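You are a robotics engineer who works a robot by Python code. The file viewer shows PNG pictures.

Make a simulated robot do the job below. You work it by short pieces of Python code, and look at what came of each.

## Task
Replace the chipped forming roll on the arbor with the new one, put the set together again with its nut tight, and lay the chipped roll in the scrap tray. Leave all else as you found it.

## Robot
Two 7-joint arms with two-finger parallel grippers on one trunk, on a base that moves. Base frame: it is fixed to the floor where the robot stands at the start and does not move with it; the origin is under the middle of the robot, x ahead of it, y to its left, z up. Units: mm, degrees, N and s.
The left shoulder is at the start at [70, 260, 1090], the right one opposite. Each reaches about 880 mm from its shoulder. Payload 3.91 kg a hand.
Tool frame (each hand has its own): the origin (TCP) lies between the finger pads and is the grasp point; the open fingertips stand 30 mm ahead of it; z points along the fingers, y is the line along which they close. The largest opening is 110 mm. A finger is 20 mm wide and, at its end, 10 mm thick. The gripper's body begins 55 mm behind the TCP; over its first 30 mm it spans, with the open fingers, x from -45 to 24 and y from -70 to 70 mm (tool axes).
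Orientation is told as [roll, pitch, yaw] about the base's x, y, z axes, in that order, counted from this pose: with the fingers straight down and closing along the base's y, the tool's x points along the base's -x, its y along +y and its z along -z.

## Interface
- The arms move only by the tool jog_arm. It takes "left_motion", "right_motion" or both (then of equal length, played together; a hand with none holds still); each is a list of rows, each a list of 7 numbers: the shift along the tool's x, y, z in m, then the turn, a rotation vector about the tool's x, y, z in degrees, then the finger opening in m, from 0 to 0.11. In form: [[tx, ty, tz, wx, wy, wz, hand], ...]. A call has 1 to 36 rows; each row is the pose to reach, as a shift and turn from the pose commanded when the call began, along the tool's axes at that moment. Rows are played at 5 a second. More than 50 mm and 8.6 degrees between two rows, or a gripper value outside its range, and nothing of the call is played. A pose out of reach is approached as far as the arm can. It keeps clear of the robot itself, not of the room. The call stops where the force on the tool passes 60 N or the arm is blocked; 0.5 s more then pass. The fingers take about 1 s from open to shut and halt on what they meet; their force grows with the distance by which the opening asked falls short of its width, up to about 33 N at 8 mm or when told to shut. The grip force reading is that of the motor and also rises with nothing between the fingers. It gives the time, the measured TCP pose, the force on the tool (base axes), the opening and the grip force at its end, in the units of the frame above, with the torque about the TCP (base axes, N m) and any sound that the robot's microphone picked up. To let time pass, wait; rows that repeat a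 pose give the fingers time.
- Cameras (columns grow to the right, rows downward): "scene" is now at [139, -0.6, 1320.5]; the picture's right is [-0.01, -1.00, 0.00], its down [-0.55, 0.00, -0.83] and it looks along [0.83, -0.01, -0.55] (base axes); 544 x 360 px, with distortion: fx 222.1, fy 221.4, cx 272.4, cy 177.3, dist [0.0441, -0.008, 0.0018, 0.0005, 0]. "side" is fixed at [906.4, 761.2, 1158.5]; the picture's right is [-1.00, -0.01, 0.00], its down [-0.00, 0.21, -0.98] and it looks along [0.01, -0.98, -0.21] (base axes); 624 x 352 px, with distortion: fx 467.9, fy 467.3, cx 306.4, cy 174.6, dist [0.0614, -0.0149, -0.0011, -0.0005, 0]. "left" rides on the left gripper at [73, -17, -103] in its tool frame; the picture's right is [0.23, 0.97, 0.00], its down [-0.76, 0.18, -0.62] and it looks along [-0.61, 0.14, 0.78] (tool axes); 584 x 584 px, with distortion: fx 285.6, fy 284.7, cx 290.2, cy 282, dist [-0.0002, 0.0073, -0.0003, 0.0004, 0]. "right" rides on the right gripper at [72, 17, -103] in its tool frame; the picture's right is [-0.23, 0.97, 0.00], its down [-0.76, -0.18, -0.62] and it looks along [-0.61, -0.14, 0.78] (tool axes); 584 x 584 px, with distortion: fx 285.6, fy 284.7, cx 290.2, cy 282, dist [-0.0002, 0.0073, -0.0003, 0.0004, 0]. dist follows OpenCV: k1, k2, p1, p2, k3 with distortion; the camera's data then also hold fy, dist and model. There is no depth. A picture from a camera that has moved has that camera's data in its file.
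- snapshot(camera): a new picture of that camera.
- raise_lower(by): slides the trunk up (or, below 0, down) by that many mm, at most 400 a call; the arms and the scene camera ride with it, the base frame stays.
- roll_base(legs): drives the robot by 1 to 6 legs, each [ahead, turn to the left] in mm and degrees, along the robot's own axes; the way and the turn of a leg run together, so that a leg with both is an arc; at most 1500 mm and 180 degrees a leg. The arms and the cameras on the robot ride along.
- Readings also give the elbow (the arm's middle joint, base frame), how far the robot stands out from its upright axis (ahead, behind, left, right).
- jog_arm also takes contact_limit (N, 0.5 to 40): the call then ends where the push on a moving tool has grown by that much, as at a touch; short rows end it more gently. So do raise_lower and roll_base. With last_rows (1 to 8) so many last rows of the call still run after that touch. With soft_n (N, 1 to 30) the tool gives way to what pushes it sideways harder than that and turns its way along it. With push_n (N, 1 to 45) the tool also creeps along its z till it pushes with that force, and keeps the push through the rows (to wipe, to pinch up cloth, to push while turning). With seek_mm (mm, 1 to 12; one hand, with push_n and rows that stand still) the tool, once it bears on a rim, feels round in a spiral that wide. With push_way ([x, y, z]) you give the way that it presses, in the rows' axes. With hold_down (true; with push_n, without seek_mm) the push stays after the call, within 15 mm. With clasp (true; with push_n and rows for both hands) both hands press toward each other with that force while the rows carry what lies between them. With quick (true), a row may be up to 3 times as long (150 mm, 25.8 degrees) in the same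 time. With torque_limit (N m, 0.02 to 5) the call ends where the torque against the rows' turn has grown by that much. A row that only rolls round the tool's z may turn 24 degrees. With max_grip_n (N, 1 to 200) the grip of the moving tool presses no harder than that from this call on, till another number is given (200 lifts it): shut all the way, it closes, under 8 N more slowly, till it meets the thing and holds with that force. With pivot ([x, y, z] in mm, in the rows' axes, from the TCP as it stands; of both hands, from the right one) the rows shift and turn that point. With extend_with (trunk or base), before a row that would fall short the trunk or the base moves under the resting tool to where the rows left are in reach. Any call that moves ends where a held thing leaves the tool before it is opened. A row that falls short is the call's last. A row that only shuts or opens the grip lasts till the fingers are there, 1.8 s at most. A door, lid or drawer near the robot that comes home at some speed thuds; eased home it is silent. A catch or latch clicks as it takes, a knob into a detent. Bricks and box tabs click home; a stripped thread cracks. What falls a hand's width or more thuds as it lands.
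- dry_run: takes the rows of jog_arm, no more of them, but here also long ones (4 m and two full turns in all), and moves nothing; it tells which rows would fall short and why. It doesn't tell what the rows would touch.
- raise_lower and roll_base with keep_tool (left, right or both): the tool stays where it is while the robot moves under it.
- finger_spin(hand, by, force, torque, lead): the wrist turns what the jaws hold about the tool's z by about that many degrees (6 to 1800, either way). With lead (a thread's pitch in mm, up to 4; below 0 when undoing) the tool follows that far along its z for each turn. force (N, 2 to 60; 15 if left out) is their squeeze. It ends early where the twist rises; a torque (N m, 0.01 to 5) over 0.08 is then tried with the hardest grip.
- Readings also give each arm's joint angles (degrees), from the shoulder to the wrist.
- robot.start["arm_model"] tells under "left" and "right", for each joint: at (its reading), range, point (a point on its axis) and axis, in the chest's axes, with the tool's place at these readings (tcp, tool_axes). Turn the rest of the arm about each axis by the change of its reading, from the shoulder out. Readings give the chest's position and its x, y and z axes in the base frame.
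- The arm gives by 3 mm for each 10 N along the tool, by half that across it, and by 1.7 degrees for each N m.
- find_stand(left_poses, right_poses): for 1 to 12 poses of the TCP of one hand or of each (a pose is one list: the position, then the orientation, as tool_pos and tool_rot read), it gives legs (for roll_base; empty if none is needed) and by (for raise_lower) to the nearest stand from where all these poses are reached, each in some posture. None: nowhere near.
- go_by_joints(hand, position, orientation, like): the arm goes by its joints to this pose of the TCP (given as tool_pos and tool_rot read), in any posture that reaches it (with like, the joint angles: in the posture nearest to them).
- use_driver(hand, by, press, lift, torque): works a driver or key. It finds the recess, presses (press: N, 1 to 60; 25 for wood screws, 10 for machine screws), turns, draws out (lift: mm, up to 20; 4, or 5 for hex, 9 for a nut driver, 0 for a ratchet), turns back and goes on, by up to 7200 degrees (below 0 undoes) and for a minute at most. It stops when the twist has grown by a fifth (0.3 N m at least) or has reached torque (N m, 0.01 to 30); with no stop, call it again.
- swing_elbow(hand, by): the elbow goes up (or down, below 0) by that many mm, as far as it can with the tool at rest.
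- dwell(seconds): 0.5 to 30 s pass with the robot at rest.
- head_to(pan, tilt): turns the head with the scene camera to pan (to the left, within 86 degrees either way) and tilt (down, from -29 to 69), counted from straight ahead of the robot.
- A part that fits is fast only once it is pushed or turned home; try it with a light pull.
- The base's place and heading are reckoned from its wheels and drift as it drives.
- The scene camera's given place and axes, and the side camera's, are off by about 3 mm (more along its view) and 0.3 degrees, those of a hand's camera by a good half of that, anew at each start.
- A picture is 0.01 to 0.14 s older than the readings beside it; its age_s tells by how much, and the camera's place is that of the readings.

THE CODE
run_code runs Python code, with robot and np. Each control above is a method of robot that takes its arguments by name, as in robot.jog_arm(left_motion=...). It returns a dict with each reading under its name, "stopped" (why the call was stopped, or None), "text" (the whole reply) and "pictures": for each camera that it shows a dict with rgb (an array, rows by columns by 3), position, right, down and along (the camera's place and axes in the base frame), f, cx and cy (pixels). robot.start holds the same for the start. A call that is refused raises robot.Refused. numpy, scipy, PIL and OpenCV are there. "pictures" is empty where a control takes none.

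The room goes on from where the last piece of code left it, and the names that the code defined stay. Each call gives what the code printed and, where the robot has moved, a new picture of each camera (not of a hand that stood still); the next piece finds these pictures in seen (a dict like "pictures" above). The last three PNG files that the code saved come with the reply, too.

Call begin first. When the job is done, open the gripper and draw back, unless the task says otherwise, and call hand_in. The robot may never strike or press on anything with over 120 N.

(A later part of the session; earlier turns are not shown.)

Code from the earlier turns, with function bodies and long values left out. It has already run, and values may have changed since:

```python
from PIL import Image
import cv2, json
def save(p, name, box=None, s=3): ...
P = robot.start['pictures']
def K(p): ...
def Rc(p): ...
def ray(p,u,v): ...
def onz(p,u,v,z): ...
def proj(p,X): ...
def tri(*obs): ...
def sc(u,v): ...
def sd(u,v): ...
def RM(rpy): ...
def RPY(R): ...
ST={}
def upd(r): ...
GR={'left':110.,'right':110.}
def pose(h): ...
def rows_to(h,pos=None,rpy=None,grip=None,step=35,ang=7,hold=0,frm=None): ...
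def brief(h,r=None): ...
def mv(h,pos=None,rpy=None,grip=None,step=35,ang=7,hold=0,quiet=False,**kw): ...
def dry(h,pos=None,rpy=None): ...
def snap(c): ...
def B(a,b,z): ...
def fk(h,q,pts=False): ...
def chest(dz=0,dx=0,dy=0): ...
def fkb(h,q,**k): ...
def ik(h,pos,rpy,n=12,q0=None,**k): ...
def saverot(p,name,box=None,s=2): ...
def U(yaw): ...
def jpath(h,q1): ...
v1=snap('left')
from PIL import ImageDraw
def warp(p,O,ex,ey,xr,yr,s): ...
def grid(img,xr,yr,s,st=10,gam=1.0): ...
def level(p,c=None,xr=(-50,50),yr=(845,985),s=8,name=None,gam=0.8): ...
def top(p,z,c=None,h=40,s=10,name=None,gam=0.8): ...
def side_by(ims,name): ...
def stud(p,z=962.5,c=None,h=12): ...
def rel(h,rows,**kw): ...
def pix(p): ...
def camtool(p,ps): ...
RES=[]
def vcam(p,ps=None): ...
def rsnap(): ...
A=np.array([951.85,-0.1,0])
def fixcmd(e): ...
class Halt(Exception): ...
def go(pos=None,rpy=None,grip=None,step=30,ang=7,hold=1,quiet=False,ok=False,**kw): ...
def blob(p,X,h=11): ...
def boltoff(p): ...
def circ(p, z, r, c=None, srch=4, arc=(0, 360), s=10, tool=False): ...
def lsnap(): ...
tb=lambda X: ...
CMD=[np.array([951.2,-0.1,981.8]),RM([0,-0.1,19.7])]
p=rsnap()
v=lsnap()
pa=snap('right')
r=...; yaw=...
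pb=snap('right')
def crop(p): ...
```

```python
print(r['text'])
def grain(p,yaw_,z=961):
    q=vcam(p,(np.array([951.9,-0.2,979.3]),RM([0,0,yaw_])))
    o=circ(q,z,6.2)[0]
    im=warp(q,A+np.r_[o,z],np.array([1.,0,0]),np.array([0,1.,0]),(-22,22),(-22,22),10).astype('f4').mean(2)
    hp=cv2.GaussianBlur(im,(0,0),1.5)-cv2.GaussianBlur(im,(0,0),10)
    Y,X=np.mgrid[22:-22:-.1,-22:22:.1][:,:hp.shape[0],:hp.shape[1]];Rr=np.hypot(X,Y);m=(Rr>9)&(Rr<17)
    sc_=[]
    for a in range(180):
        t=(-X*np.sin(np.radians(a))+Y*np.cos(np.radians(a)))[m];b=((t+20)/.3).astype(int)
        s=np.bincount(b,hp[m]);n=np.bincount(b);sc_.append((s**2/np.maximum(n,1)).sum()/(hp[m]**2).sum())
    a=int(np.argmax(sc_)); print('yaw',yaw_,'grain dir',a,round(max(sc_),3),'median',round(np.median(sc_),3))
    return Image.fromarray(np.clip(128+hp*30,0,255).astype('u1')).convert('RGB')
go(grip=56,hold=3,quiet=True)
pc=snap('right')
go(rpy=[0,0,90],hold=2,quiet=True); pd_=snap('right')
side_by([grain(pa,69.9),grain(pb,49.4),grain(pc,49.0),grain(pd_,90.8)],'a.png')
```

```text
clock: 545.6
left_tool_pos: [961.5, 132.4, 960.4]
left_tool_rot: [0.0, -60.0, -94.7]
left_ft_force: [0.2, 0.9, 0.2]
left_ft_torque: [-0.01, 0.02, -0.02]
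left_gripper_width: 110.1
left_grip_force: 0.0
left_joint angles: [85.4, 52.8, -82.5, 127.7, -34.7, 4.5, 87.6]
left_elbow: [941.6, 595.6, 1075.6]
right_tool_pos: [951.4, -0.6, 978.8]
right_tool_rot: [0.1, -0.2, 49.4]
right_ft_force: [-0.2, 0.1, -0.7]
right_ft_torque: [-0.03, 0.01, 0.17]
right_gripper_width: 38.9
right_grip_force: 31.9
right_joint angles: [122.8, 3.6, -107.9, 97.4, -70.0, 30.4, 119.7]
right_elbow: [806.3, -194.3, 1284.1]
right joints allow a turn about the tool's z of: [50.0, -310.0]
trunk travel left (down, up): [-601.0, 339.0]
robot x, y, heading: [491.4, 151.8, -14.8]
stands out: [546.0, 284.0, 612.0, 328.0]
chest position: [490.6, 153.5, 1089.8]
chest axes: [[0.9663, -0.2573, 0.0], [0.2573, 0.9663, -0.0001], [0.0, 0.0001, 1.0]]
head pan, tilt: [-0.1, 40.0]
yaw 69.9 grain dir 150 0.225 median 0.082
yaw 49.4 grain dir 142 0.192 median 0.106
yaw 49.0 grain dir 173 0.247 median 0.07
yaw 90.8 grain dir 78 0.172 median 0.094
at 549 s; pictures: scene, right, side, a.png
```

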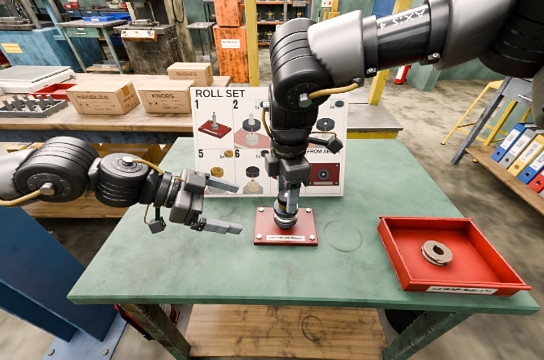

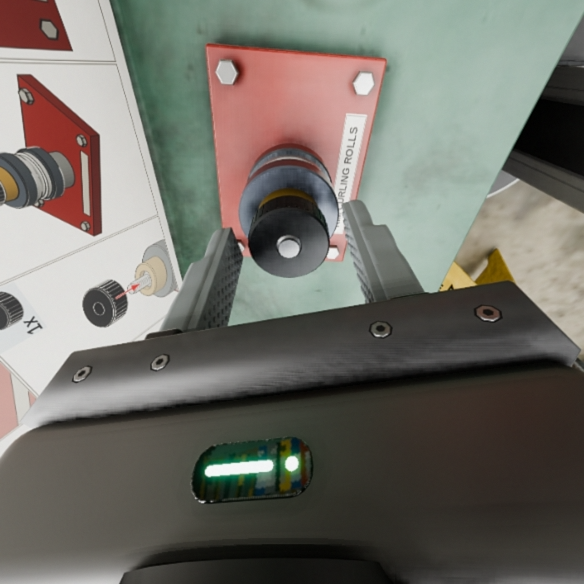

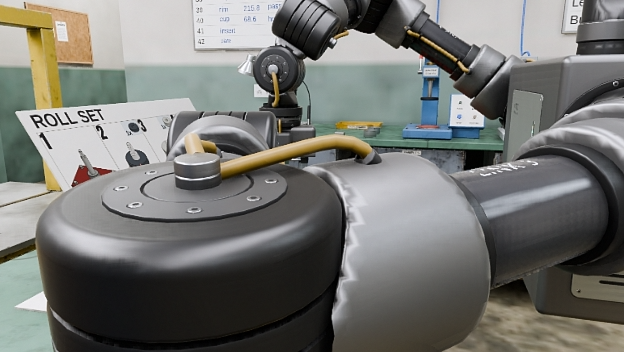

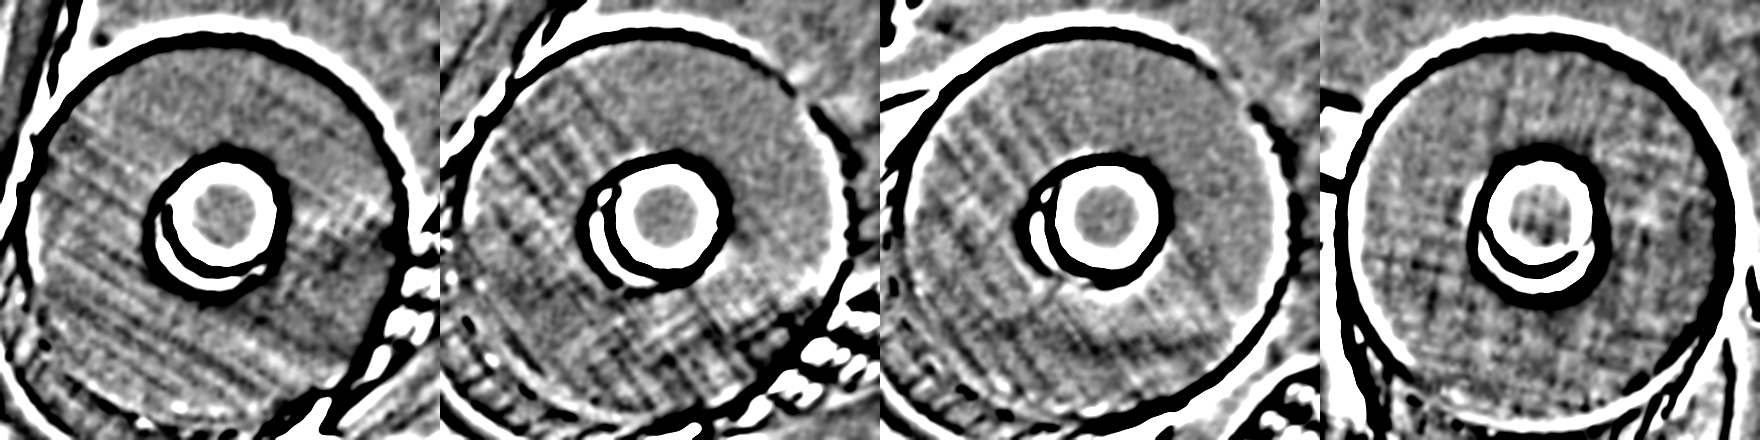

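```python
def unwrap(p,yaw_,zt=979.3,r=19.9,zr=(944,963),ar=None):
    q=vcam(p,(np.array([951.9,-0.2,zt]),RM([0,0,yaw_])))
    o=circ(q,963,5.2)[0]
    ang=np.arange(*ar,0.15); zs=np.arange(zr[1],zr[0],-.1); Aa,Z=np.meshgrid(np.radians(ang),zs)
    Pw=np.stack([A[0]+o[0]+r*np.cos(Aa),A[1]+o[1]+r*np.sin(Aa),Z],-1)
    uv=proj(q,Pw.reshape(-1,3)).reshape(*Z.shape,2).astype('f4')
    im=cv2.remap(q['rgb'],uv[...,0],uv[...,1],cv2.INTER_CUBIC).astype('f4').mean(2)
    hp=im-cv2.GaussianBlur(im,(0,0),sigmaX=40,sigmaY=.1)
    return ang,hp
ims=[]
for p_,y_ in((pa,69.9),(pb,49.4),(pc,49.0),(pd_,90.8)):
    ang,hp=unwrap(p_,y_,ar=(150,350)); im=Image.fromarray(np.clip(128+hp*12,0,255).astype('u1')).convert('RGB'); d=ImageDraw.Draw(im)
    for a in range(150,350,10): d.text(((a-150)/.15,175),'|%d'%a,fill=(255,0,0))
    ims.append(im)
o=Image.new('RGB',(ims[0].width,4*195))
for i,im in enumerate(ims): o.paste(im,(0,195*i))
o.save('a.png')
```

```text
at 549 s; pictures: a.png
```

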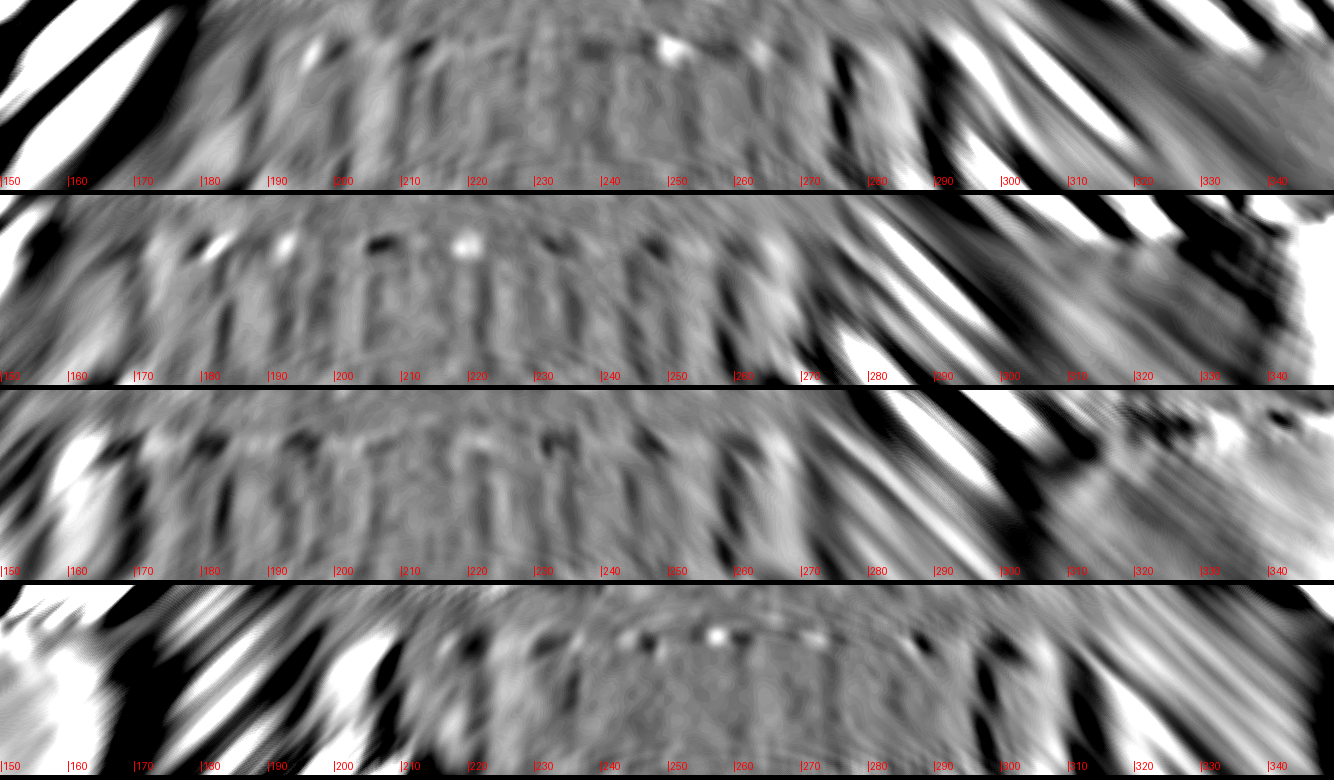

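```python
def phase(p,y_):
    c=y_+180-13
    ang,hp=unwrap(p,y_,ar=(c-45,c+45),zr=(947,960))
    s=hp.mean(0); s=s-cv2.GaussianBlur(s[None],(0,0),sigmaX=45)[0]; w=np.hanning(len(s))
    out=[]
    for k in(28,56):
        z=(s*w*np.exp(1j*k*np.radians(ang))).sum()/w.sum(); out.append((round(float(np.degrees(np.angle(z))/k%(360/k)),1),round(float(abs(z)),2)))
    return out,ang,hp
for p_,y_ in((pa,69.9),(pb,49.4),(pc,49.0),(pd_,90.8)): print(phase(p_,y_)[0])
go(grip=0,hold=3,quiet=True)
yaw=90; L=[]
for i in range(5):
    if i: yaw-=3; r=go(rpy=[0,0,yaw],ang=1.5,hold=2,quiet=True,ok=True)
    p_=snap('right'); y_=ST['right_tool_rot'][2]; L.append((p_,y_))
    print(yaw,y_,ST['right_ft_force'],ST['right_ft_torque'],ST['right_gripper_width'],phase(p_,y_)[0])
def sheet(L,name,ar=(190,320)):
    ims=[]
    for p_,y_ in L:
        ang,hp=unwrap(p_,y_,ar=ar); im=Image.fromarray(np.clip(128+hp*12,0,255).astype('u1')).convert('RGB'); d=ImageDraw.Draw(im)
        for a in range(ar[0],ar[1],10): d.text(((a-ar[0])/.15,175),'|%d'%a,fill=(255,0,0))
        ims.append(im)
    o=Image.new('RGB',(ims[0].width,len(L)*195))
    for i,im in enumerate(ims): o.paste(im,(0,195*i))
    o.save(name)
sheet(L,'a.png')
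```

```text
[(1.0, 0.37), (6.2, 0.31)]
[(9.1, 0.36), (1.5, 0.3)]
[(8.6, 0.49), (0.8, 0.16)]
[(9.3, 0.44), (0.8, 0.31)]
90 90.9 [-1.2, 0.6, -0.2] [-0.05, -0.33, 0.0] 39.1 [(8.4, 0.6), (0.2, 0.17)]
87 88.6 [-0.4, 0.0, -0.2] [0.03, 0.1, 0.41] 39.1 [(7.2, 0.59), (5.1, 0.23)]
84 85.6 [-2.1, -0.1, -0.8] [-0.01, -0.19, 0.28] 39.1 [(7.3, 0.37), (5.6, 0.13)]
81 82.2 [-1.3, -0.2, 0.1] [0.04, 0.04, 0.25] 39.0 [(7.1, 0.49), (6.4, 0.07)]
78 79.0 [-1.5, -0.5, 0.4] [-0.02, 0.06, 0.19] 38.9 [(7.7, 0.53), (0.1, 0.14)]
at 555 s; pictures: scene, right, side, a.png
```

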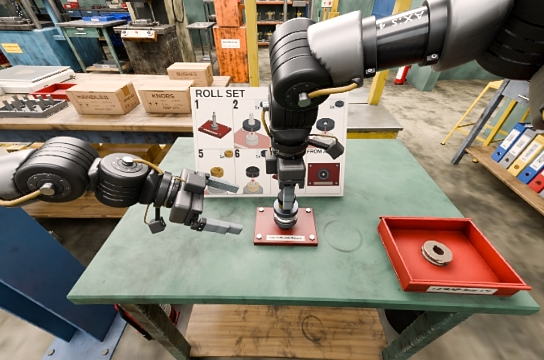

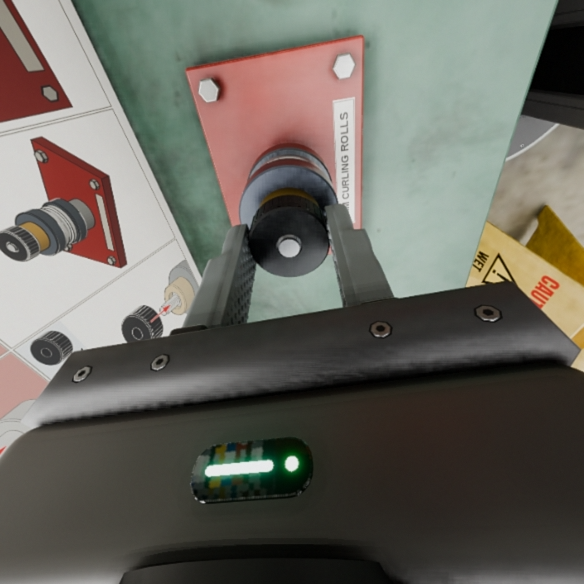

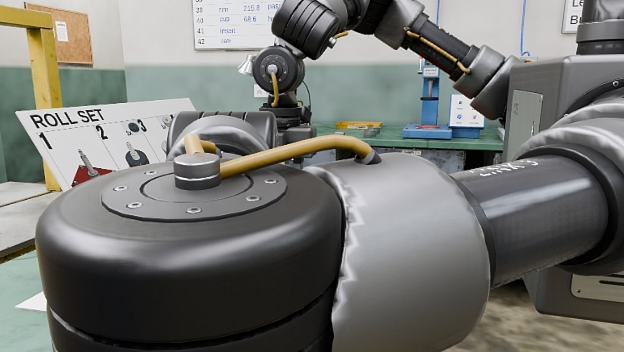

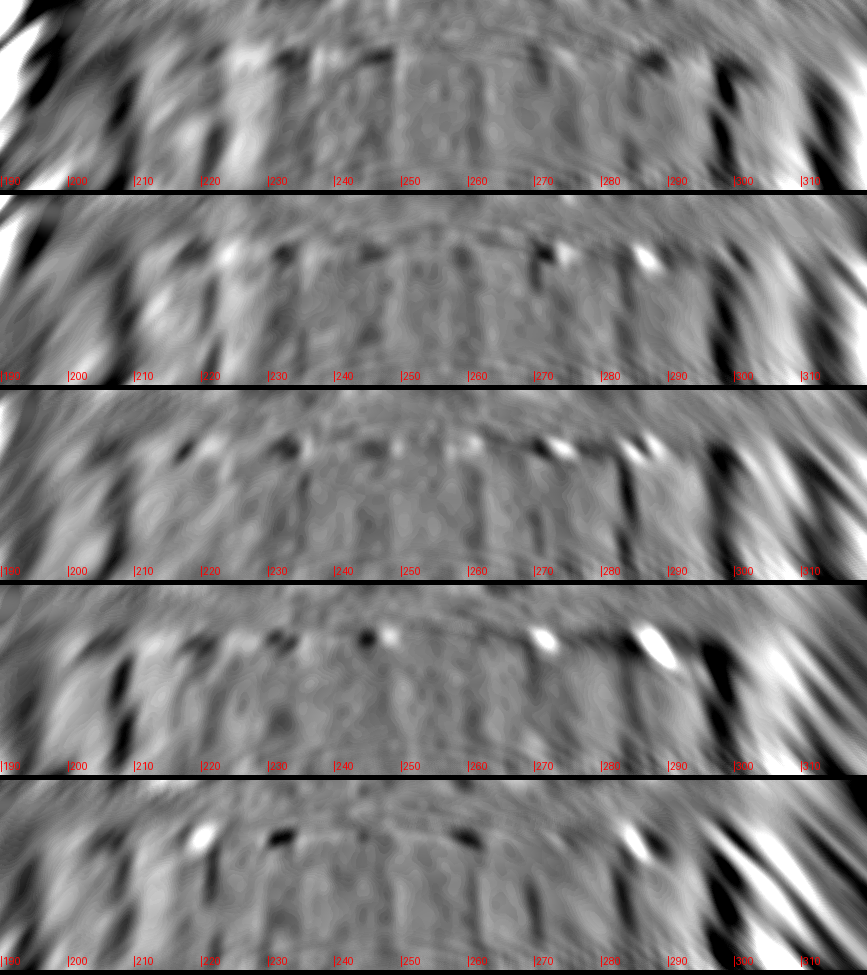

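```python
go(grip=56,hold=3,quiet=True)
go(rpy=[0,0,130],hold=1,quiet=True)
go(np.array([951.7,-0.2,967]),step=4,contact_limit=6,quiet=True)
go(grip=0,hold=3)
def ph2():
    p_=snap('right'); y_=ST['right_tool_rot'][2]; c=y_+180-13
    ang,hp=unwrap(p_,y_,zt=967,ar=(c-45,c+45),zr=(947,960))
    s=hp.mean(0); s=s-cv2.GaussianBlur(s[None],(0,0),sigmaX=45)[0]; w=np.hanning(len(s))
    z=(s*w*np.exp(1j*28*np.radians(ang))).sum()/w.sum(); return round(float(np.degrees(np.angle(z))/28%(360/28)),1),round(float(abs(z)),2)
print(ph2()); yaw=130
for i in range(7):
    yaw-=3; r=go(rpy=[0,0,yaw],ang=1.5,hold=2,quiet=True,ok=True)
    print(yaw,ST['right_tool_rot'][2],ST['right_ft_force'],ST['right_ft_torque'],ST['right_gripper_width'],ph2(),[l for l in r['text'].split('\n') if 'sound' in l])
    if r['stopped'] or ST['right_ft_torque'][2]>0.75: break
```

```text
right t 560.2 pos [952.6, -0.7, 967.8] rot [0.2, 0.1, 131.0] F [2.6, -1.3, 1.5] T [0.08, -0.1, 0.14] w 38.6 gf 33.4 q [127.7, 1.4, -118.0, 99.5, -57.3, 32.9, 42.4] STOP: None
   >> right joints allow a turn about the tool's z of: [130.0, -230.0]
   err [ 0.9  -0.5   0.8  -0.21  0.09  1.  ]
(7.1, 0.36)
127 128.8 [3.2, -0.8, 0.4] [0.03, 0.06, 0.57] 38.6 (5.1, 0.43) []
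124 125.7 [1.5, -2.3, 0.8] [-0.03, -0.3, 0.47] 38.6 (1.9, 0.39) []
121 122.9 [2.5, -0.9, 0.1] [-0.02, -0.2, 0.53] 38.6 (12.4, 0.32) []
118 119.9 [3.3, -1.2, 1.0] [-0.04, 0.05, 0.52] 38.7 (10.0, 0.32) []
115 116.6 [-0.2, -0.5, 2.4] [-0.04, 0.21, 0.6] 38.5 (7.9, 0.44) []
112 114.1 [0.2, -0.2, 2.1] [-0.02, 0.05, 0.72] 39.0 (6.2, 0.38) []
109 110.9 [1.9, 1.2, 2.7] [-0.1, 0.08, 0.56] 39.2 (1.1, 0.18) []
at 568 s; pictures: scene, right, side
```

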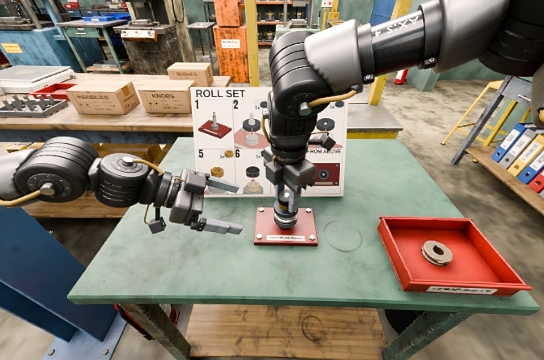

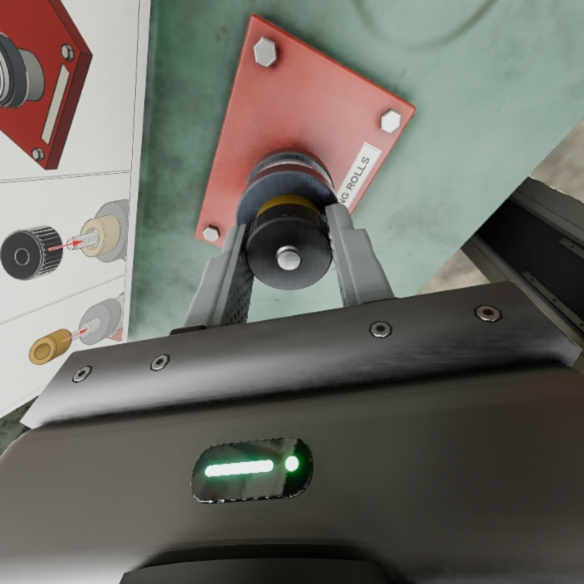

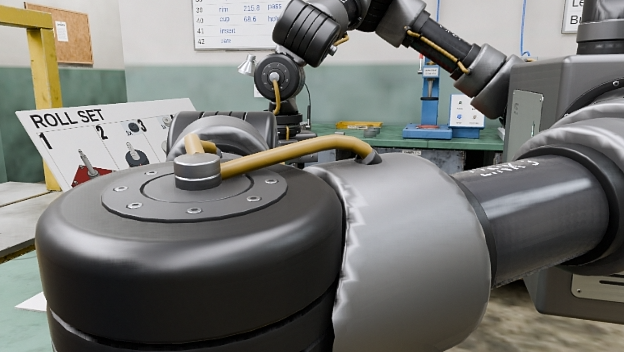

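```python
go(grip=62,hold=3)
go(B(0,0,1030),step=15,quiet=True)
go(rpy=[0,0,165],grip=110,hold=3,quiet=True)
p=rsnap(); v=lsnap()
side_by([level(v1,c=[950.7,-2,0],yr=(845,975),xr=(-40,40),s=7),level(v,yr=(848,978),xr=(-40,40),s=7)],'a.png')
boltoff(p)
```

```text
right t 568.7 pos [952.1, -1.0, 964.8] rot [0.0, 0.3, 109.6] F [-0.6, 0.1, 1.2] T [-0.02, -0.03, 0.01] w 62.3 gf 0.0 q [126.1, 2.0, -115.5, 99.3, -60.6, 31.7, 62.8] STOP: None
   >> right joints allow a turn about the tool's z of: [110.0, -250.0]
   err [ 0.4  -0.8  -2.2  -0.28 -0.1   0.6 ]
level: cam z 946.6 dist 196.5 right [-1.    0.03  0.  ]
level: cam z 950.8 dist 259.0 right [-1.    0.02  0.  ]
bolts [[-0.7, 0.3], [-2.5, 0.9], [-0.4, 1.8], [-2.2, 2.0]]
at 572 s; pictures: scene, right, side, a.png
```

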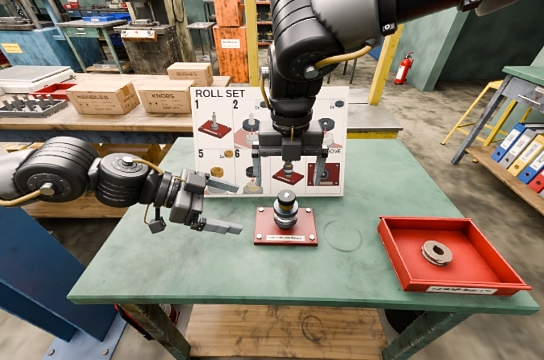

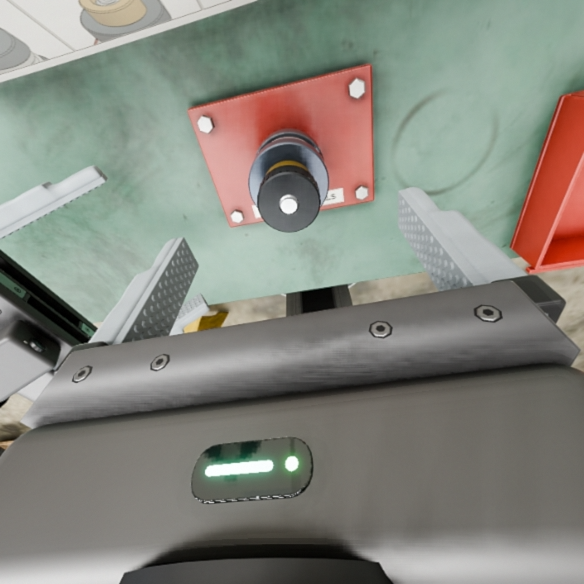

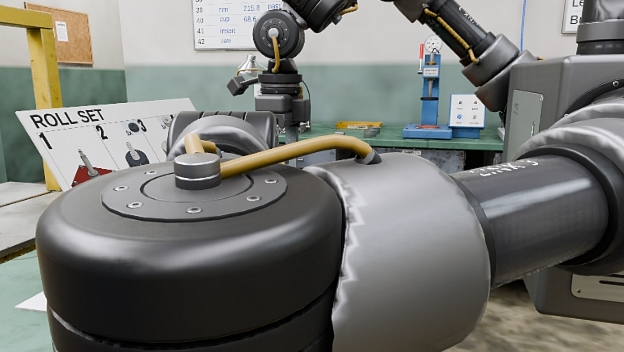

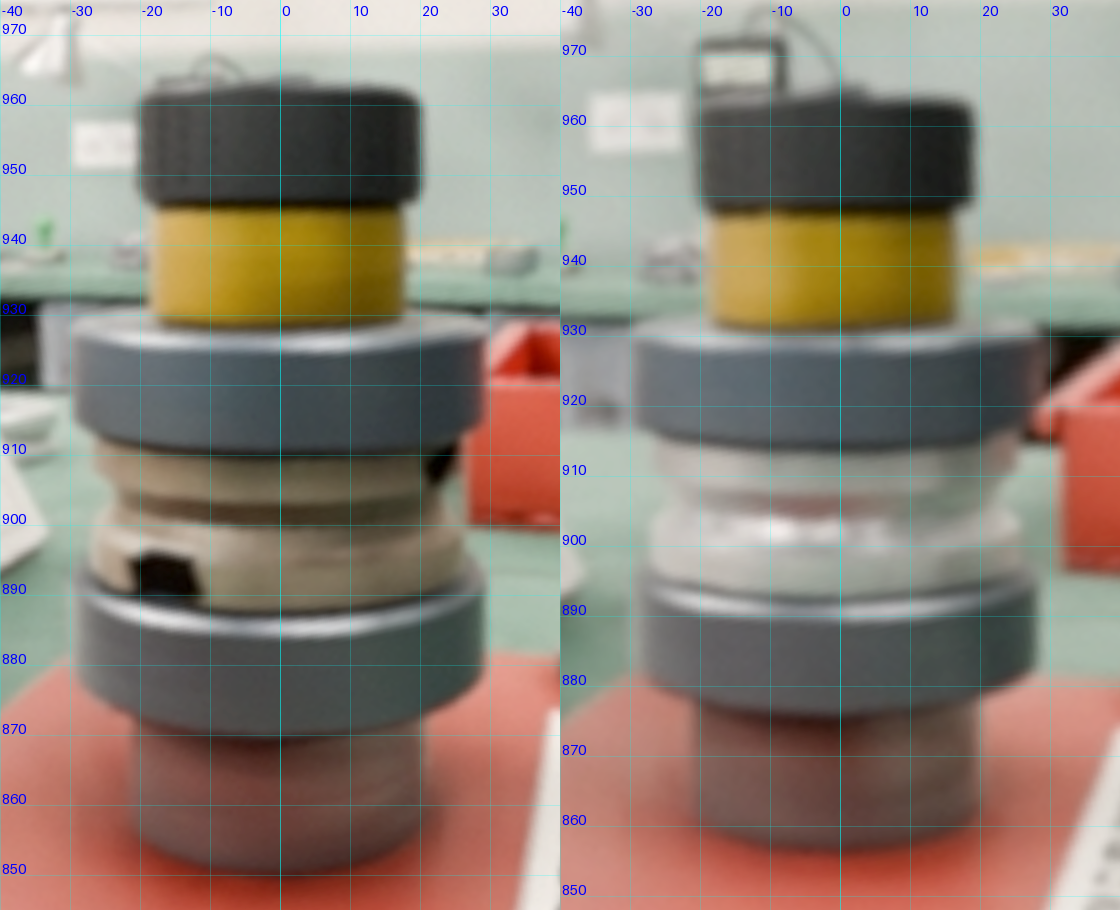

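```python
go(B(0,0,1100),quiet=True)
go(B(-80,-170,1120),[0,0,165])
pl=B(-10,190,1150)
d=dry('left',pl,[0,-35,-95])
if 'every row' in d['text']: mv('left',pl,[0,-35,-95],step=25)
r=upd(robot.dwell(seconds=2))
s1=snap('side'); s2=snap('scene')
a=Image.fromarray(P['side']['rgb']).crop((0,90,420,340)).resize((840,500),Image.LANCZOS); b=Image.fromarray(s1['rgb']).crop((0,90,420,340)).resize((840,500),Image.LANCZOS)
side_by([a,b],'a.png'); save(s2,'b.png',(150,70,544,320),3.5)
```

```text
right t 575.6 pos [833.0, -145.8, 1118.9] rot [0.1, 0.2, 165.7] F [0.3, 0.1, -0.4] T [0.0, 0.0, -0.02] w 109.8 gf 0.0 q [152.7, 26.5, -119.2, 117.3, -66.8, 49.4, -4.1] STOP: None
   >> right joints allow a turn about the tool's z of: [170.0, -170.0]
   err [ 2.42 -2.2  -1.1  -0.15 -0.17  0.7 ]
left [ 991.37  186.01 1150.  ] [0, -35, -95] -> every row is in reach
left t 577.6 pos [991.9, 185.0, 1150.3] rot [-0.2, -34.9, -94.9] F [0.3, -1.3, 0.0] T [-0.01, -0.01, 0.0] w 110.1 gf 0.2 q [122.7, 42.3, -80.8, 107.4, -72.1, 36.9, 94.8] STOP: None
   >> left joints allow a turn about the tool's z of: [270.0, -80.0]
at 580 s; pictures: scene, right, left, side, a.png, b.png
```

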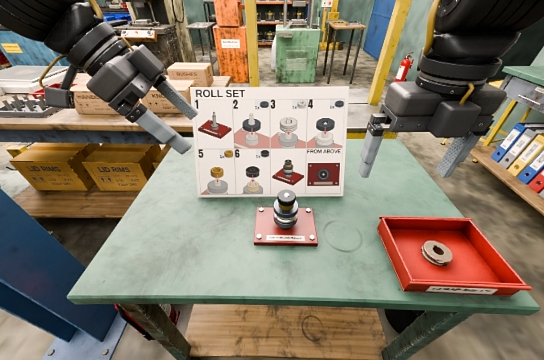

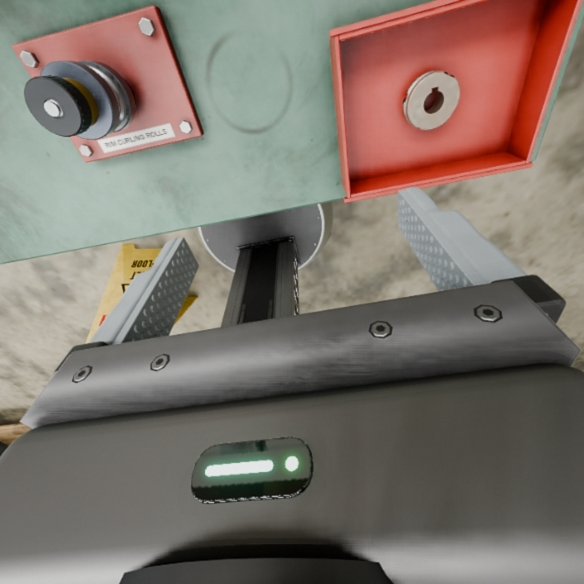

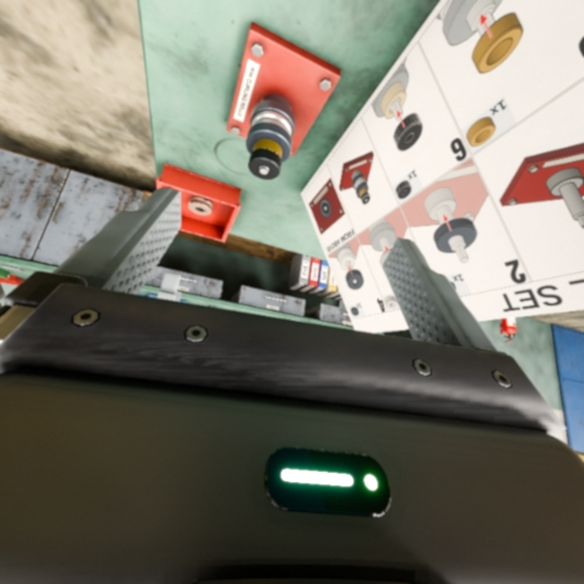

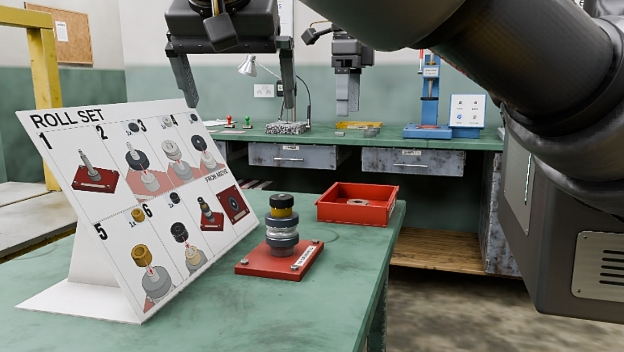

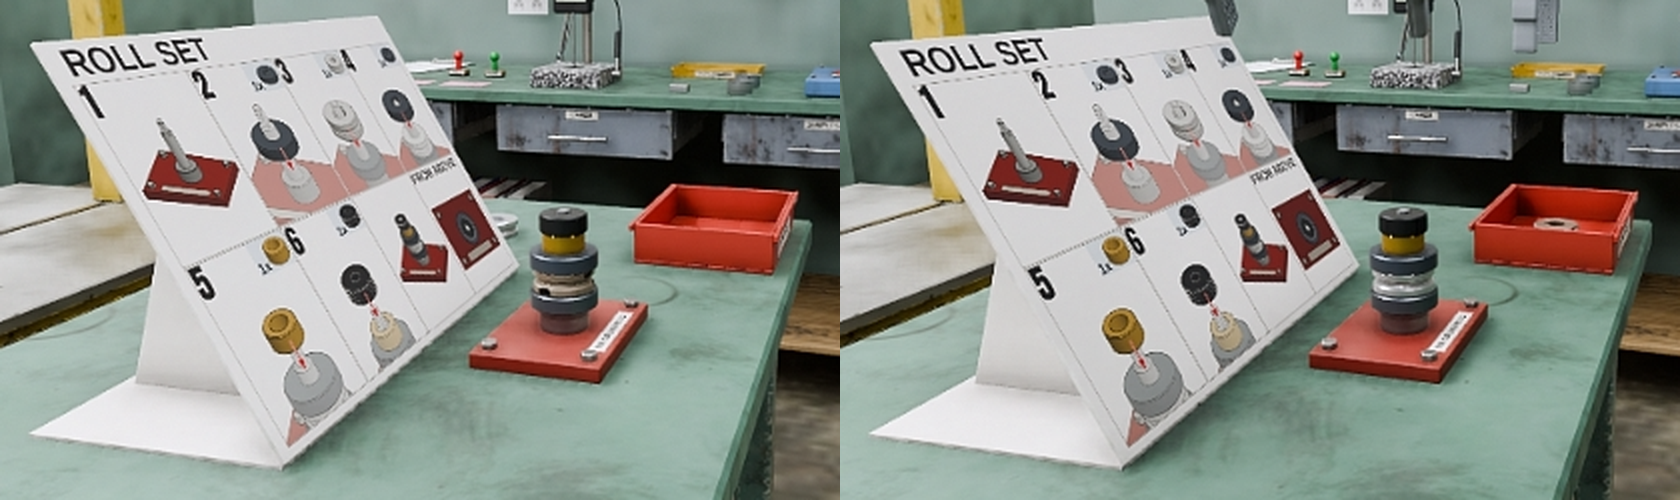

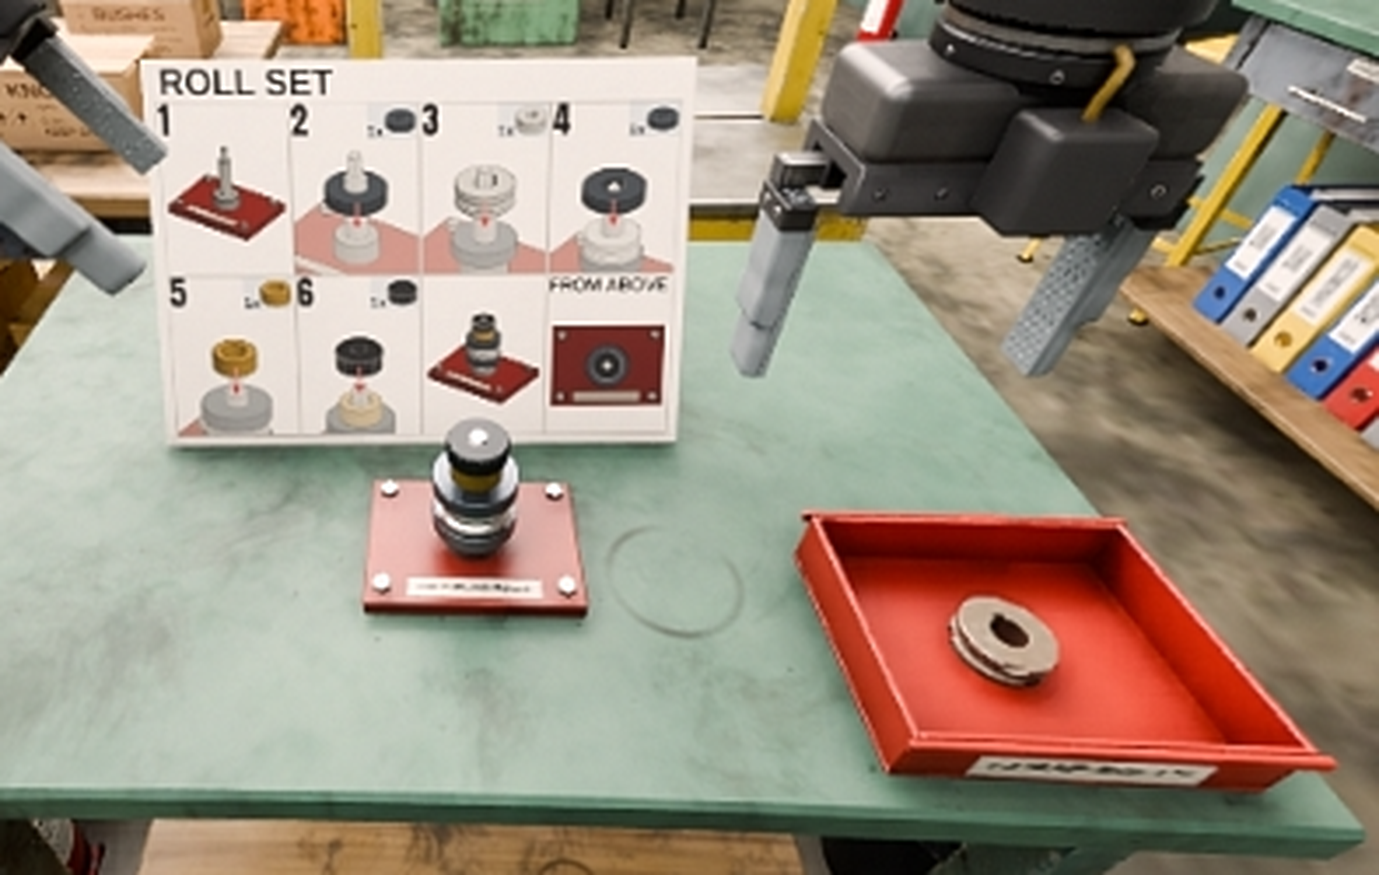

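Request:
hand_in()

```text
Handed in.
```

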